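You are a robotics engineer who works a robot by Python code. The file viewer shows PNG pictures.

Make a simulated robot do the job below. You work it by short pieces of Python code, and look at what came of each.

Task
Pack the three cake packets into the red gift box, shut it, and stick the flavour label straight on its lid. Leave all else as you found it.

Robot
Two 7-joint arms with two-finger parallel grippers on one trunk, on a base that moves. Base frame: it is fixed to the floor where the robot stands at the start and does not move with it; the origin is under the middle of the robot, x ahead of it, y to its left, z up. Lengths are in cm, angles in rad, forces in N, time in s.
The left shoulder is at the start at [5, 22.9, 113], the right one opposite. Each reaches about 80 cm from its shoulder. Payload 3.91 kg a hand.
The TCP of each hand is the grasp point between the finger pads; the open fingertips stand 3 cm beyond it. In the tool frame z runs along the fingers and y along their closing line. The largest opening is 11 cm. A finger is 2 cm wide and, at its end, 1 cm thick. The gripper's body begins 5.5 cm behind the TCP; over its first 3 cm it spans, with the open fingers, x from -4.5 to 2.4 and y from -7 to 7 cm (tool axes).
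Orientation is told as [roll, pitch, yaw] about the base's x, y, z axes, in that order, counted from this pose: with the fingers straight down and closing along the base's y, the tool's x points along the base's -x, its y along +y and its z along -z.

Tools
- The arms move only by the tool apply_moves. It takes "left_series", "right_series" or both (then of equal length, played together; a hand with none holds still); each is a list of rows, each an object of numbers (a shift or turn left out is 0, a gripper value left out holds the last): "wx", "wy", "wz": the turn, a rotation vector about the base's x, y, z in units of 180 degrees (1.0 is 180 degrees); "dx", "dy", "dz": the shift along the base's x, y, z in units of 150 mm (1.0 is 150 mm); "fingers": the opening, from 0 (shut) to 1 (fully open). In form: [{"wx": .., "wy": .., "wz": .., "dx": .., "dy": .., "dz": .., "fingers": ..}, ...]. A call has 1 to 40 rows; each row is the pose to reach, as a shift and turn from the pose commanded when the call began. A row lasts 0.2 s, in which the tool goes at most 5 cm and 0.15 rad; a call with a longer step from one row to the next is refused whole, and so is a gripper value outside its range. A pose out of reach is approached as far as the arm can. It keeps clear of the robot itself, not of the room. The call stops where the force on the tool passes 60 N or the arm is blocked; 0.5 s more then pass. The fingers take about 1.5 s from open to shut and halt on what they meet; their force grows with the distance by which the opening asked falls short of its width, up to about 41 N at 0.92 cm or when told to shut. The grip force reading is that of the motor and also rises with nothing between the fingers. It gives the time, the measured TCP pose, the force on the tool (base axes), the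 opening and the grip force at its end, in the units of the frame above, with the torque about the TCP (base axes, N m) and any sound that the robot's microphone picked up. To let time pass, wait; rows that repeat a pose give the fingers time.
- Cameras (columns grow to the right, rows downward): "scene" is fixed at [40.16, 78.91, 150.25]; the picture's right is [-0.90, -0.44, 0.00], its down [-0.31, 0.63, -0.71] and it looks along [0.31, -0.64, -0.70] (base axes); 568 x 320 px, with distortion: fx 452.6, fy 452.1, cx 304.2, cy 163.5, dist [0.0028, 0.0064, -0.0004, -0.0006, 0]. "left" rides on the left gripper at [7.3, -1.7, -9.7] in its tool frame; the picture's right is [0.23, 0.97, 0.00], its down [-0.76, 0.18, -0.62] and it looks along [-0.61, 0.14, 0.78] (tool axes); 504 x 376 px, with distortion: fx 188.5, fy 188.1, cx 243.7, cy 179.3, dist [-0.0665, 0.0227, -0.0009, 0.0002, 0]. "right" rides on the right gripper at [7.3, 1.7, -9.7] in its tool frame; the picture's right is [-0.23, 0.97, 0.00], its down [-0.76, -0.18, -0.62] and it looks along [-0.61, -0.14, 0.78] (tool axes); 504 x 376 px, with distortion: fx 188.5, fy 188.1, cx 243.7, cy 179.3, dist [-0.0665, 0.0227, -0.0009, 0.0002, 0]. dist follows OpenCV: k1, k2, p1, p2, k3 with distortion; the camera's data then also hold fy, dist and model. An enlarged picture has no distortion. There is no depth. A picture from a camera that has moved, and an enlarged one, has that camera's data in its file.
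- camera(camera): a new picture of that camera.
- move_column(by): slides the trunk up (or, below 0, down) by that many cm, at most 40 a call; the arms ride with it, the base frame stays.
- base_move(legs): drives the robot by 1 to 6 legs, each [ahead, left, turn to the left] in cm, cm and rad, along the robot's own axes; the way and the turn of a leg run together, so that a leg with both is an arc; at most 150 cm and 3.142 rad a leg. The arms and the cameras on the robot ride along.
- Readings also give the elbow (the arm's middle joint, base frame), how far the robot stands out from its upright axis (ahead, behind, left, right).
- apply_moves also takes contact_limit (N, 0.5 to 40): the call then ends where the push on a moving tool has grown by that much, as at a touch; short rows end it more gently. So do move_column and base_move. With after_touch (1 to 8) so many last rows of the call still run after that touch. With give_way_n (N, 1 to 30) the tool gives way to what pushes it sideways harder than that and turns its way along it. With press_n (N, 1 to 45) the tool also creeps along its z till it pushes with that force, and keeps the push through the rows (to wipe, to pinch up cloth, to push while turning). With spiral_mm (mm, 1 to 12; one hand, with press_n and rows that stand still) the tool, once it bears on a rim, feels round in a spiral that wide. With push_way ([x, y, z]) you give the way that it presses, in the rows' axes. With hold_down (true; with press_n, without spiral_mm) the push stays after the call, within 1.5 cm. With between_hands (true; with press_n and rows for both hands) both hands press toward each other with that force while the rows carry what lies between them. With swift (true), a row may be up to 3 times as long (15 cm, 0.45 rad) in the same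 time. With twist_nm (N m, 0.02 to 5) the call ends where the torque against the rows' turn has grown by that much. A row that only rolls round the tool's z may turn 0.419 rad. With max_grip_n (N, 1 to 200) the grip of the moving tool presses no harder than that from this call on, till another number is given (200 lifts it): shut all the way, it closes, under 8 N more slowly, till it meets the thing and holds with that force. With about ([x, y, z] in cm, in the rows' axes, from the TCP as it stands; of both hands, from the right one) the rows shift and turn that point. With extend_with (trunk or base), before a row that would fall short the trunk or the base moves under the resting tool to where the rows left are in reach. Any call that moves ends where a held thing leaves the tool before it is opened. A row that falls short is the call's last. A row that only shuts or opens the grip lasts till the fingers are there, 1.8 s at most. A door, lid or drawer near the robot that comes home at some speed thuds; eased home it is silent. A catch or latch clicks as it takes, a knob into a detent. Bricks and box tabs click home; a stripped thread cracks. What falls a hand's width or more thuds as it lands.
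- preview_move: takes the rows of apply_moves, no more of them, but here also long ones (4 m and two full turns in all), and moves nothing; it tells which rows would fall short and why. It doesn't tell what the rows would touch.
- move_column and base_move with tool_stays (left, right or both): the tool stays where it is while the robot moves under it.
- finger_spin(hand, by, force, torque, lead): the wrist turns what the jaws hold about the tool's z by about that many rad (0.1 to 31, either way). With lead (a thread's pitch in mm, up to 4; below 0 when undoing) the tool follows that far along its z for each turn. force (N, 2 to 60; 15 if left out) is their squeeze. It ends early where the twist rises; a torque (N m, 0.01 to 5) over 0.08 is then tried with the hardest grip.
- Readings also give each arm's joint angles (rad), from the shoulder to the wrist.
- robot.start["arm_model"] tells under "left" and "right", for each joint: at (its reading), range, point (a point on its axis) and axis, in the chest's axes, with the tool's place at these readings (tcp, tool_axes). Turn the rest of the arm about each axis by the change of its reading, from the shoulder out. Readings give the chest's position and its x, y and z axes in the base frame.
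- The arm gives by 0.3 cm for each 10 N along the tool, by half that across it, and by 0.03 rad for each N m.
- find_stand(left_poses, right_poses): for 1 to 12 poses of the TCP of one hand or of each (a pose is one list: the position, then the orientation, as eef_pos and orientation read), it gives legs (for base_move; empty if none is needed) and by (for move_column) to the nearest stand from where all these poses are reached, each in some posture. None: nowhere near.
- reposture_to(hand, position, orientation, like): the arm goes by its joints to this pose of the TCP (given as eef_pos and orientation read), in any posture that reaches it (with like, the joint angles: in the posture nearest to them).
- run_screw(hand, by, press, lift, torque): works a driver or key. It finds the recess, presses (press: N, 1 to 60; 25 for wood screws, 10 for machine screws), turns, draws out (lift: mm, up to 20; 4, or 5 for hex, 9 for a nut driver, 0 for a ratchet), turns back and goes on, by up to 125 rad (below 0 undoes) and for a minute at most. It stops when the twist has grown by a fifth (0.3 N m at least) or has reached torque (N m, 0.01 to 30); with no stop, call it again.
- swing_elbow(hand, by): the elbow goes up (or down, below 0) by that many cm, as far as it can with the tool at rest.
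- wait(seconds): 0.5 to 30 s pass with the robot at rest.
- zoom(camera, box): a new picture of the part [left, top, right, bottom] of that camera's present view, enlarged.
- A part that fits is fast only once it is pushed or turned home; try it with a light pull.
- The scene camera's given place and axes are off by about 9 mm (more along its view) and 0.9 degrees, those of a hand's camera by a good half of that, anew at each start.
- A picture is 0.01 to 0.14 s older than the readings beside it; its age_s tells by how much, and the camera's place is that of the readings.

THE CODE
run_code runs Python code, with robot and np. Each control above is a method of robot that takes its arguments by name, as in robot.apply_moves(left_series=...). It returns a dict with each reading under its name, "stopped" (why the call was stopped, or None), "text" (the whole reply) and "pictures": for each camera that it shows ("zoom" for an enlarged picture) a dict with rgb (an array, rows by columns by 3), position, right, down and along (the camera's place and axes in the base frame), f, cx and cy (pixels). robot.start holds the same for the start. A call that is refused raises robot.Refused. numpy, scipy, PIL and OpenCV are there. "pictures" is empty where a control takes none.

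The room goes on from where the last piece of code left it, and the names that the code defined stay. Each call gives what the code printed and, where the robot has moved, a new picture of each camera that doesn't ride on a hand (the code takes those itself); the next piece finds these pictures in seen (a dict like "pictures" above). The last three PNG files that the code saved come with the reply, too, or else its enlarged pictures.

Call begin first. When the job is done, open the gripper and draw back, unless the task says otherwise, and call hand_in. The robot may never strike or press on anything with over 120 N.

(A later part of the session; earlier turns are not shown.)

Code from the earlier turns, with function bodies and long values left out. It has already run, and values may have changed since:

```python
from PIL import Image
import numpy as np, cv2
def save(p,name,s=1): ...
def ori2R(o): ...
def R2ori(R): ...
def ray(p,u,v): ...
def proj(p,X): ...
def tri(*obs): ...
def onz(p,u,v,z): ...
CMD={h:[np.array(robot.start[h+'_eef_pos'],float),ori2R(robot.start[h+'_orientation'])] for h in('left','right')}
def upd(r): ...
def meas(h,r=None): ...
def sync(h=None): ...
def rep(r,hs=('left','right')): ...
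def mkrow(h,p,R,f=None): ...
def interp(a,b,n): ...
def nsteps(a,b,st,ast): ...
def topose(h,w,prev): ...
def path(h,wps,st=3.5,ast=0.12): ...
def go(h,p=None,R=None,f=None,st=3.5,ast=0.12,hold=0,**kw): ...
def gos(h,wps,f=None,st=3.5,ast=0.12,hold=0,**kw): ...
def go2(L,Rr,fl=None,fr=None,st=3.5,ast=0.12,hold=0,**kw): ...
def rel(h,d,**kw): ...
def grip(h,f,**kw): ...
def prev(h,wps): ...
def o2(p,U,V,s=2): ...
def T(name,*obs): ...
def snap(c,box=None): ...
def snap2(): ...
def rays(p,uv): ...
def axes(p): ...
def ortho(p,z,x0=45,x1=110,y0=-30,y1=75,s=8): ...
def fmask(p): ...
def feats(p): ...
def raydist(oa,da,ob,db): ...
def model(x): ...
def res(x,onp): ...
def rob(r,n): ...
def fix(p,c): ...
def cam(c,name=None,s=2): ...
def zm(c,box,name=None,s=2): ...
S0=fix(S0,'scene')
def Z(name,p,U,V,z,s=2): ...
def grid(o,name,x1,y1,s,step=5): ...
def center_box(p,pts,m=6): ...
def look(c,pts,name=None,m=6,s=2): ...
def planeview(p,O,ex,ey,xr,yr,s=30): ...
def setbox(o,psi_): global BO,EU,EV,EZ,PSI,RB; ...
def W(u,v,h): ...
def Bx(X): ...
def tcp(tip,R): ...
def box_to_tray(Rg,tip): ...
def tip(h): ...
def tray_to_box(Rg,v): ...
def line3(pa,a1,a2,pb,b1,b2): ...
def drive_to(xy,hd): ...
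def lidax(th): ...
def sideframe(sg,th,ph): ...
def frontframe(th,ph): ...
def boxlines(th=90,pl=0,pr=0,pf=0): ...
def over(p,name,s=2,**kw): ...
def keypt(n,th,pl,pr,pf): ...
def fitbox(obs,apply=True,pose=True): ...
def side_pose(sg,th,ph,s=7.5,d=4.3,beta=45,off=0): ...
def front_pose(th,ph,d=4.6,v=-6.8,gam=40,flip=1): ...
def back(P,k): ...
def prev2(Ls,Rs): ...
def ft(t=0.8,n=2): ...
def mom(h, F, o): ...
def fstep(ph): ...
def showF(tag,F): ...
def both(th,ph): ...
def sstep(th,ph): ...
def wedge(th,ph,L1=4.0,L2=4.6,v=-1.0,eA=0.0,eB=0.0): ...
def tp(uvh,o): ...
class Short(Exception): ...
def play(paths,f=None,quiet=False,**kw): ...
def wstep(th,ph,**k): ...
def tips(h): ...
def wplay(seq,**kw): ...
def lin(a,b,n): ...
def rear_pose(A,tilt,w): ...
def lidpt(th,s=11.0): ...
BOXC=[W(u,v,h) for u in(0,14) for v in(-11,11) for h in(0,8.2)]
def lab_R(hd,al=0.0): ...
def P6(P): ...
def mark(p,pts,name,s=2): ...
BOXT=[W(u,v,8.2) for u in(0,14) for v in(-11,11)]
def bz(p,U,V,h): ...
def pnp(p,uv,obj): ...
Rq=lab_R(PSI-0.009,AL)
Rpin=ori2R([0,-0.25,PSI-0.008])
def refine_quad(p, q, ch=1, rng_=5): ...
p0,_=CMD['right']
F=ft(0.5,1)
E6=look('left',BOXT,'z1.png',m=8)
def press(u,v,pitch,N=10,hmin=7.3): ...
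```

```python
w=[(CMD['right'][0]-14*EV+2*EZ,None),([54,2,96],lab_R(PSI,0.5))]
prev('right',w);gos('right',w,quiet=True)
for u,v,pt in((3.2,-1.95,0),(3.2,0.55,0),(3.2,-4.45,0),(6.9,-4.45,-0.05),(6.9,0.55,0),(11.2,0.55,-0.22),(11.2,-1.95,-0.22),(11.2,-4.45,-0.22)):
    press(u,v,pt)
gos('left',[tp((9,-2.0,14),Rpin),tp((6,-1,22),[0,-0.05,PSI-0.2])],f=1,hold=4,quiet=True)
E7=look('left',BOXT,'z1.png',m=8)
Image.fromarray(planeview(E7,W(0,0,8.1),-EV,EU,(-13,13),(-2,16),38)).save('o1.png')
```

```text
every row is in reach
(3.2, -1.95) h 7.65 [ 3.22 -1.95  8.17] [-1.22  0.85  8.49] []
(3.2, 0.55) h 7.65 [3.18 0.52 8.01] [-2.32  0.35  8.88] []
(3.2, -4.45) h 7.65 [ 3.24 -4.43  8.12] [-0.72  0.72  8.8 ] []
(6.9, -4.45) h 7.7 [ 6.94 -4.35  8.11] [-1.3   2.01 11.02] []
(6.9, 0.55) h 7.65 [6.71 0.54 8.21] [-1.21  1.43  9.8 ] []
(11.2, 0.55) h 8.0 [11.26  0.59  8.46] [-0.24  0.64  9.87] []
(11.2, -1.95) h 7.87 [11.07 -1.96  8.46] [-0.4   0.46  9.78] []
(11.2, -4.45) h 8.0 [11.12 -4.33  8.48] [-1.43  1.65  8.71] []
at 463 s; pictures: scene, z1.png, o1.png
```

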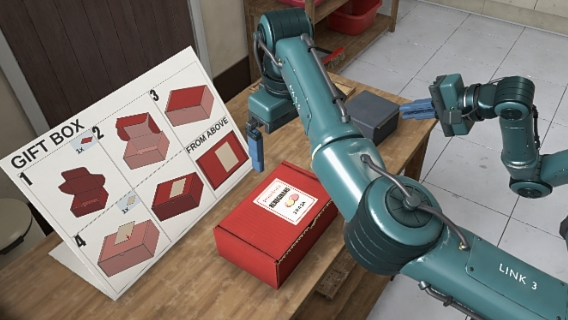

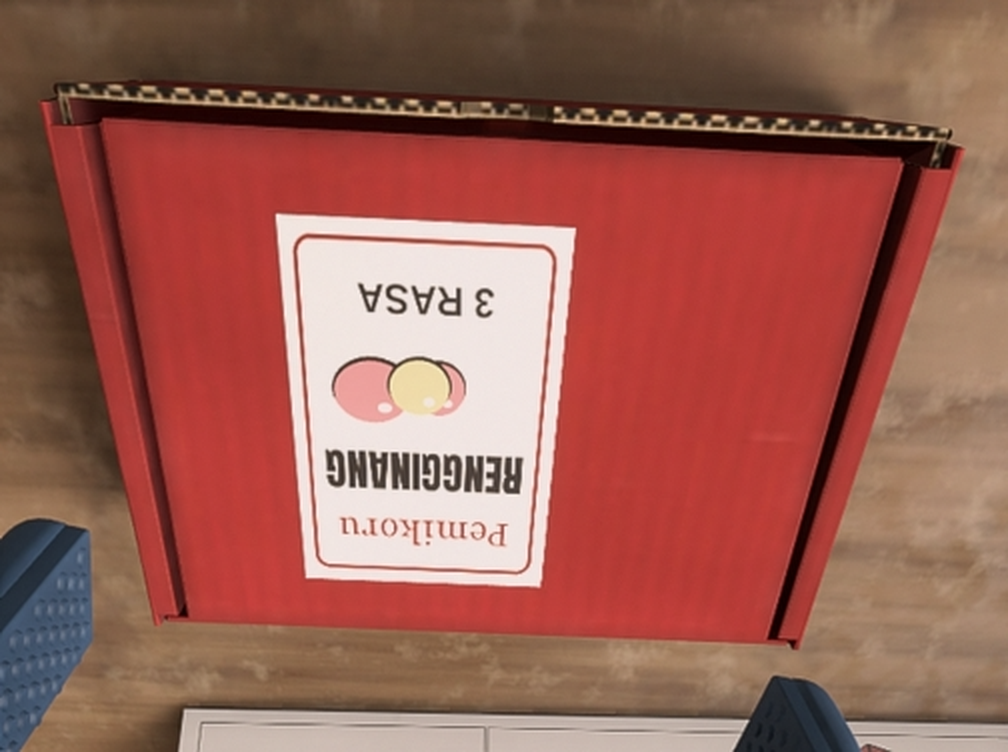

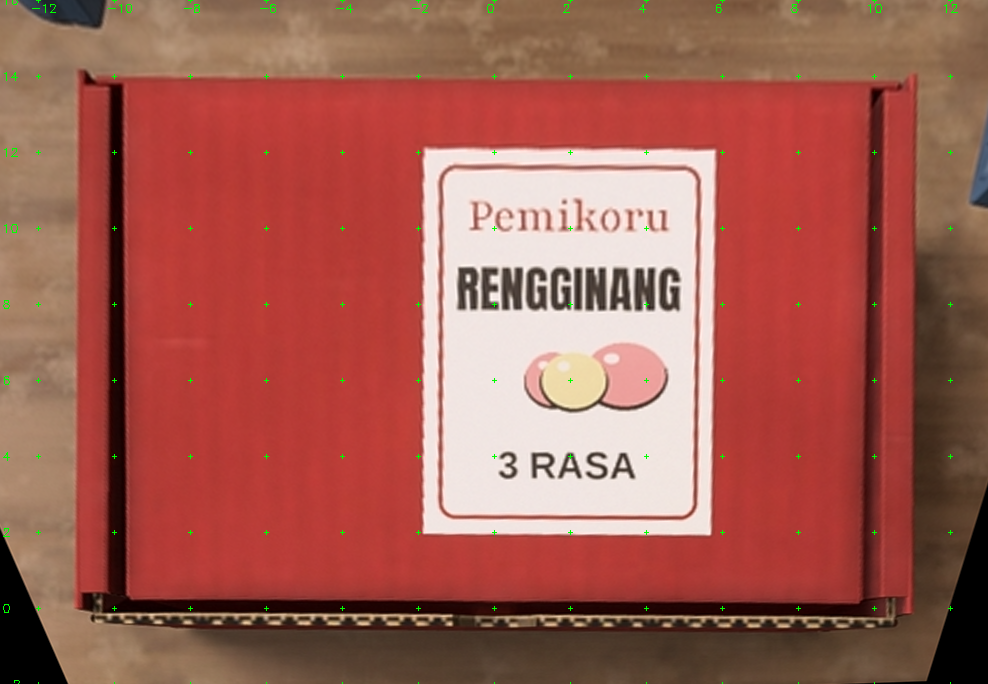

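```python
Rp_=ori2R([0,0,PSI])
go('left',*tp((7,-1.95,10),Rp_),f=0,hold=4,quiet=True)
h=8.55
go('left',*tp((7,-1.95,h),Rp_),st=0.5,hold=2,quiet=True)
while h>7.9:
    h-=0.05;go('left',*tp((7,-1.95,h),Rp_),hold=1,quiet=True);F=ft(0.5,1)['left'][0]
    if F[2]>1.1:break
print(h,F@RB)
for v in(-1.65,-1.35):
    go('left',*tp((7,v,h),Rp_),st=0.15,hold=1,quiet=True);print(v,Bx(tip('left')),ft(0.5,1)['left'][0]@RB)
go('left',*tp((7,-1.35,10),Rp_),st=1,quiet=True)
gos('left',[tp((7,-1.4,14),Rp_),tp((6,-1,22),[0,-0.05,PSI-0.2])],f=1,hold=4,quiet=True)
E8=look('left',BOXT,m=8)
Image.fromarray(planeview(E8,W(0,0,8.1),-EV,EU,(-13,13),(-2,16),38)).save('o1.png')
```

```text
8.249999999999996 [ 0.22 -0.23  1.43]
-1.65 [ 6.97 -1.7   8.21] [ 0.35 -1.25  2.35]
-1.35 [ 6.98 -1.32  8.19] [-0.28 -1.26  2.46]
at 478 s; pictures: scene, o1.png
```

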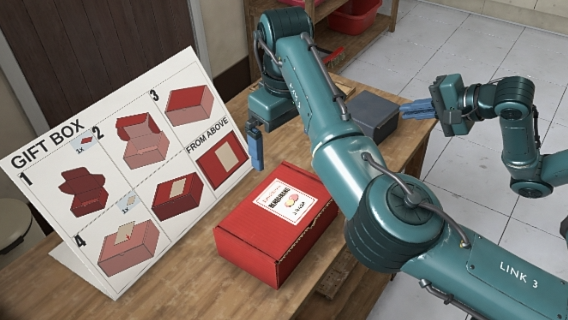

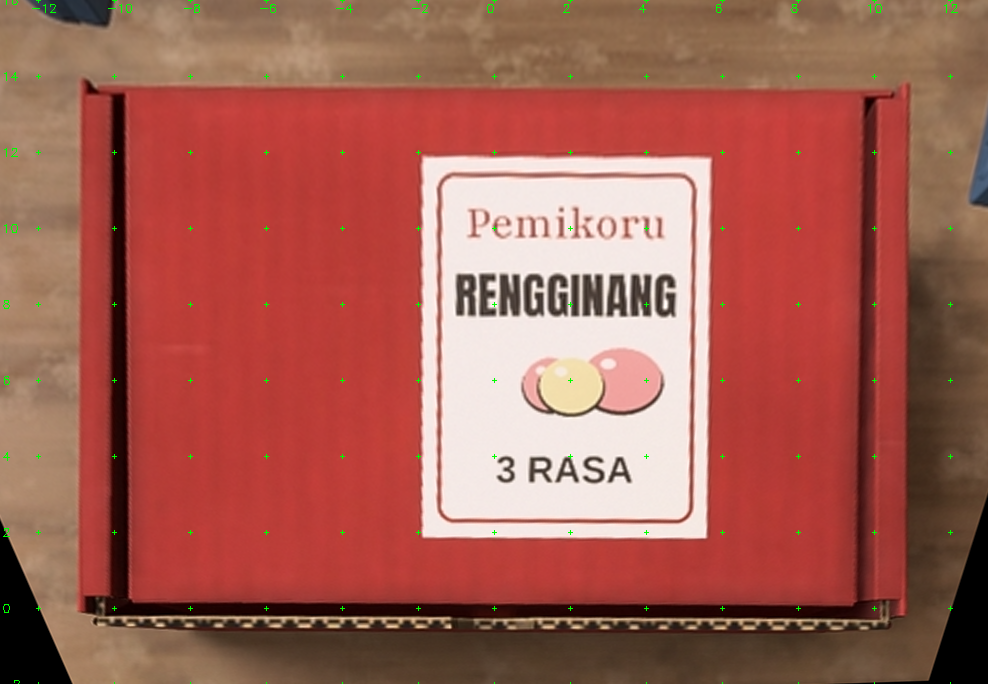

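```python
wl=[tp((-4,4,24),[0,-0.15,PSI]),tp((-17,12,18),[0,-0.25,PSI])]
wr=[([49,-8,98],lab_R(PSI,0.9))]
prev('left',wl);prev('right',wr)
gos('right',wr,f=1,quiet=True,max_grip_n=200);gos('left',wl,f=1,quiet=True)
r=upd(robot.wait(seconds=10));rep(r)
S1=cam('scene')
Image.fromarray(np.vstack([S0['rgb'],S1['rgb']])).resize((1136,1280),Image.LANCZOS).save('cmp.png')
zm('scene',[205,155,350,292],'z1.png')
look('left',BOXC,'z2.png',m=10);
```

```text
every row is in reach
every row is in reach
t=491.9 stopped=None
 left pos=[47.7, 44.59, 98.89] ori=[0.001, -0.248, -0.122] F=[0.0, -0.3, 0.6] T=[0.02, -0.01, 0.0] w=10.97 gf=0.1 elbow=[32.7, 72.43, 109.66]
 right pos=[48.89, -7.99, 97.82] ori=[0.672, 0.003, -1.695] F=[0.5, 0.0, -0.5] T=[-0.02, 0.0, 0.04] w=11.0 gf=0.1 elbow=[25.68, -22.64, 90.26]
at 492 s; pictures: scene, cmp.png, z1.png, z2.png
```

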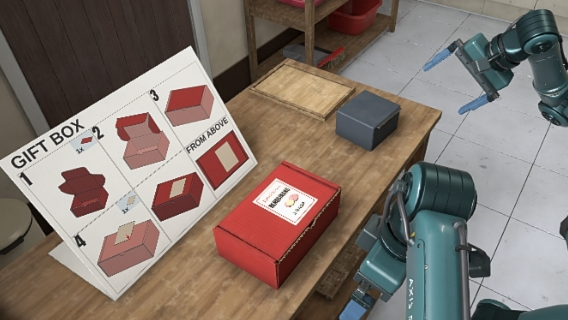

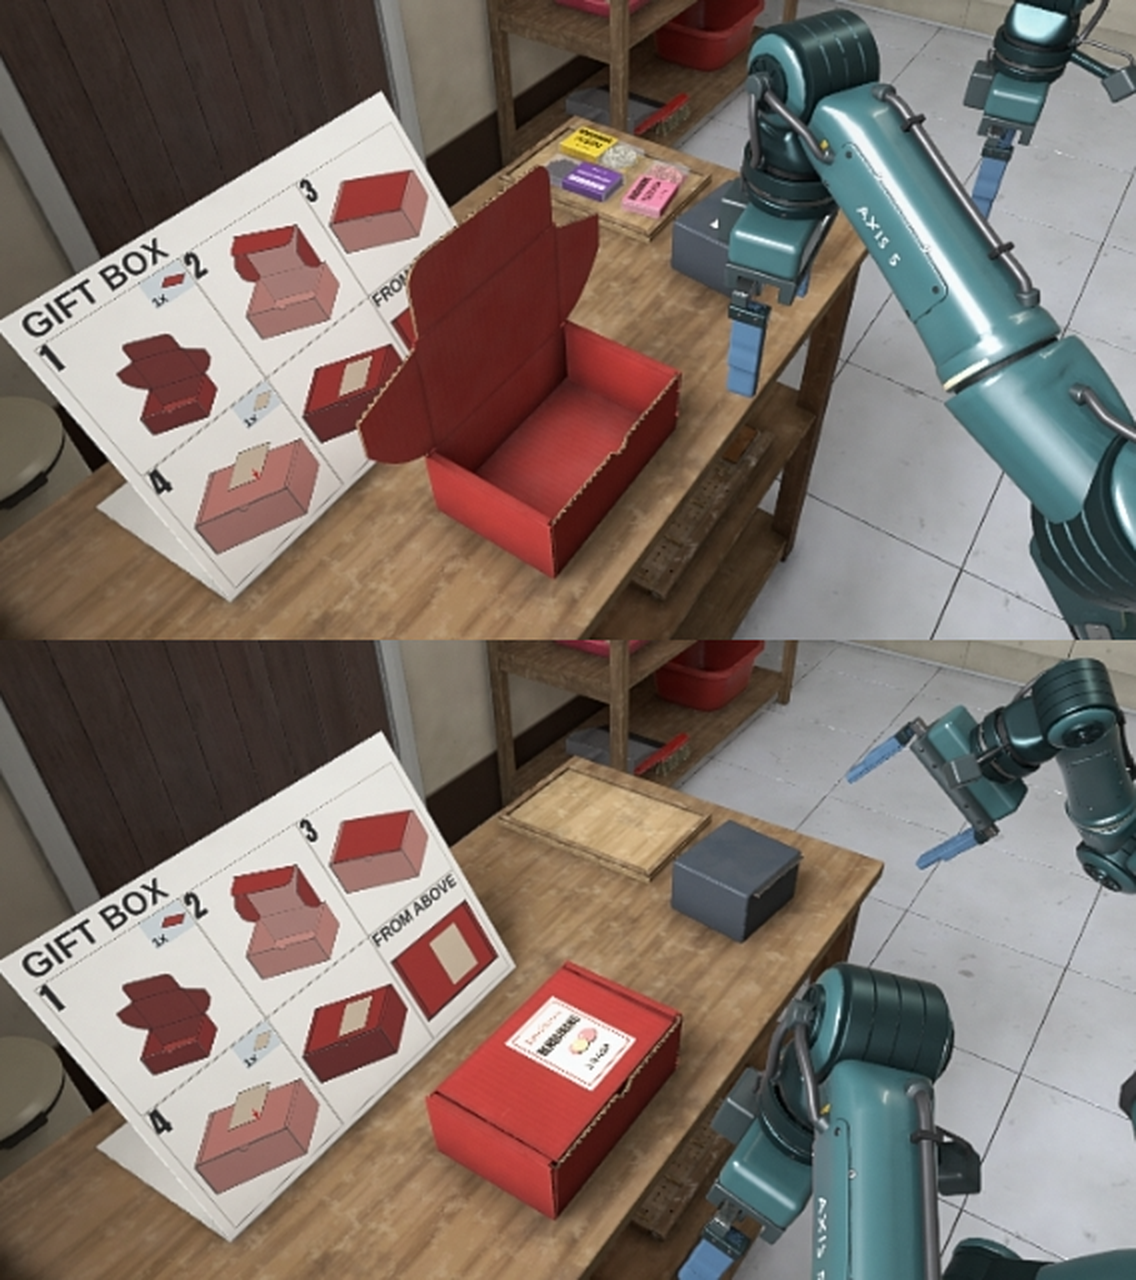

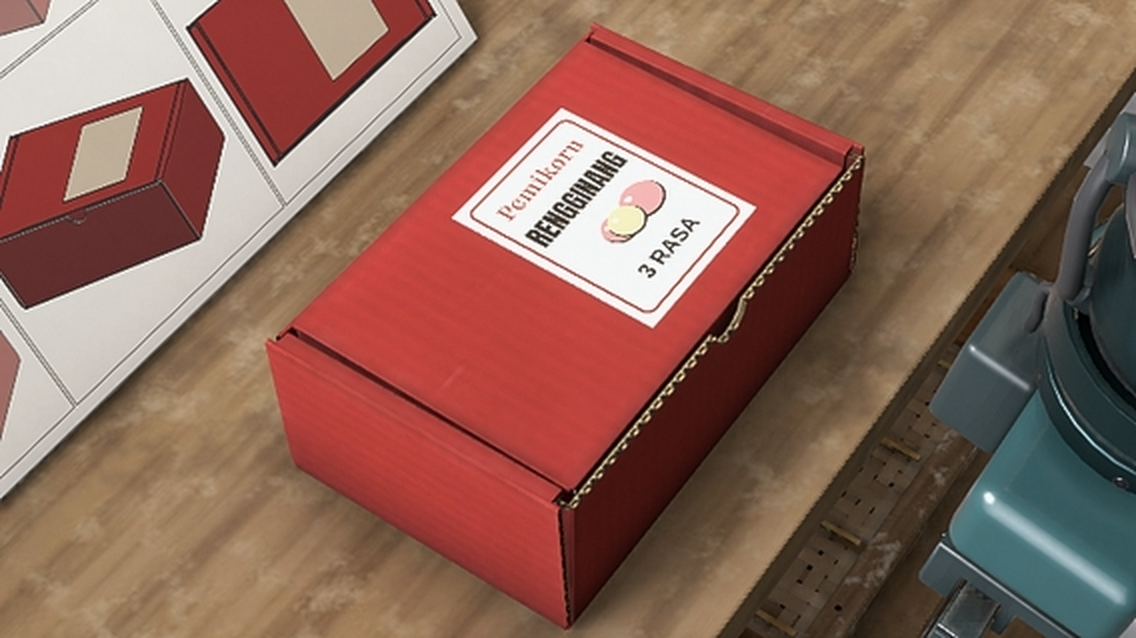

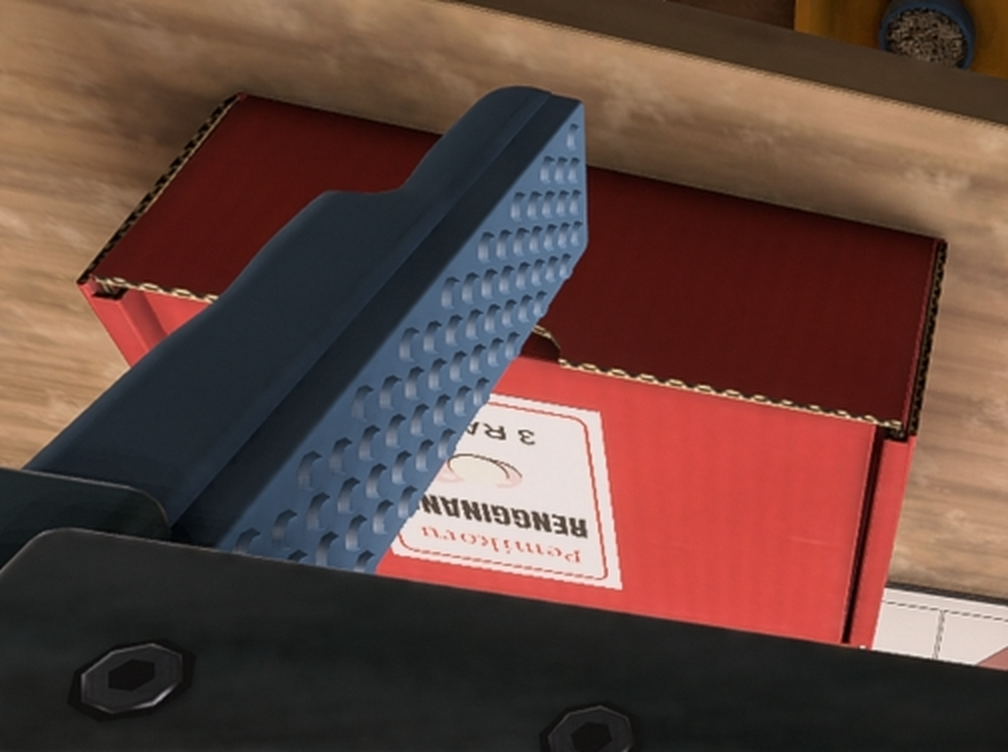

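Request:
hand_in()

```text
Handed in.
```

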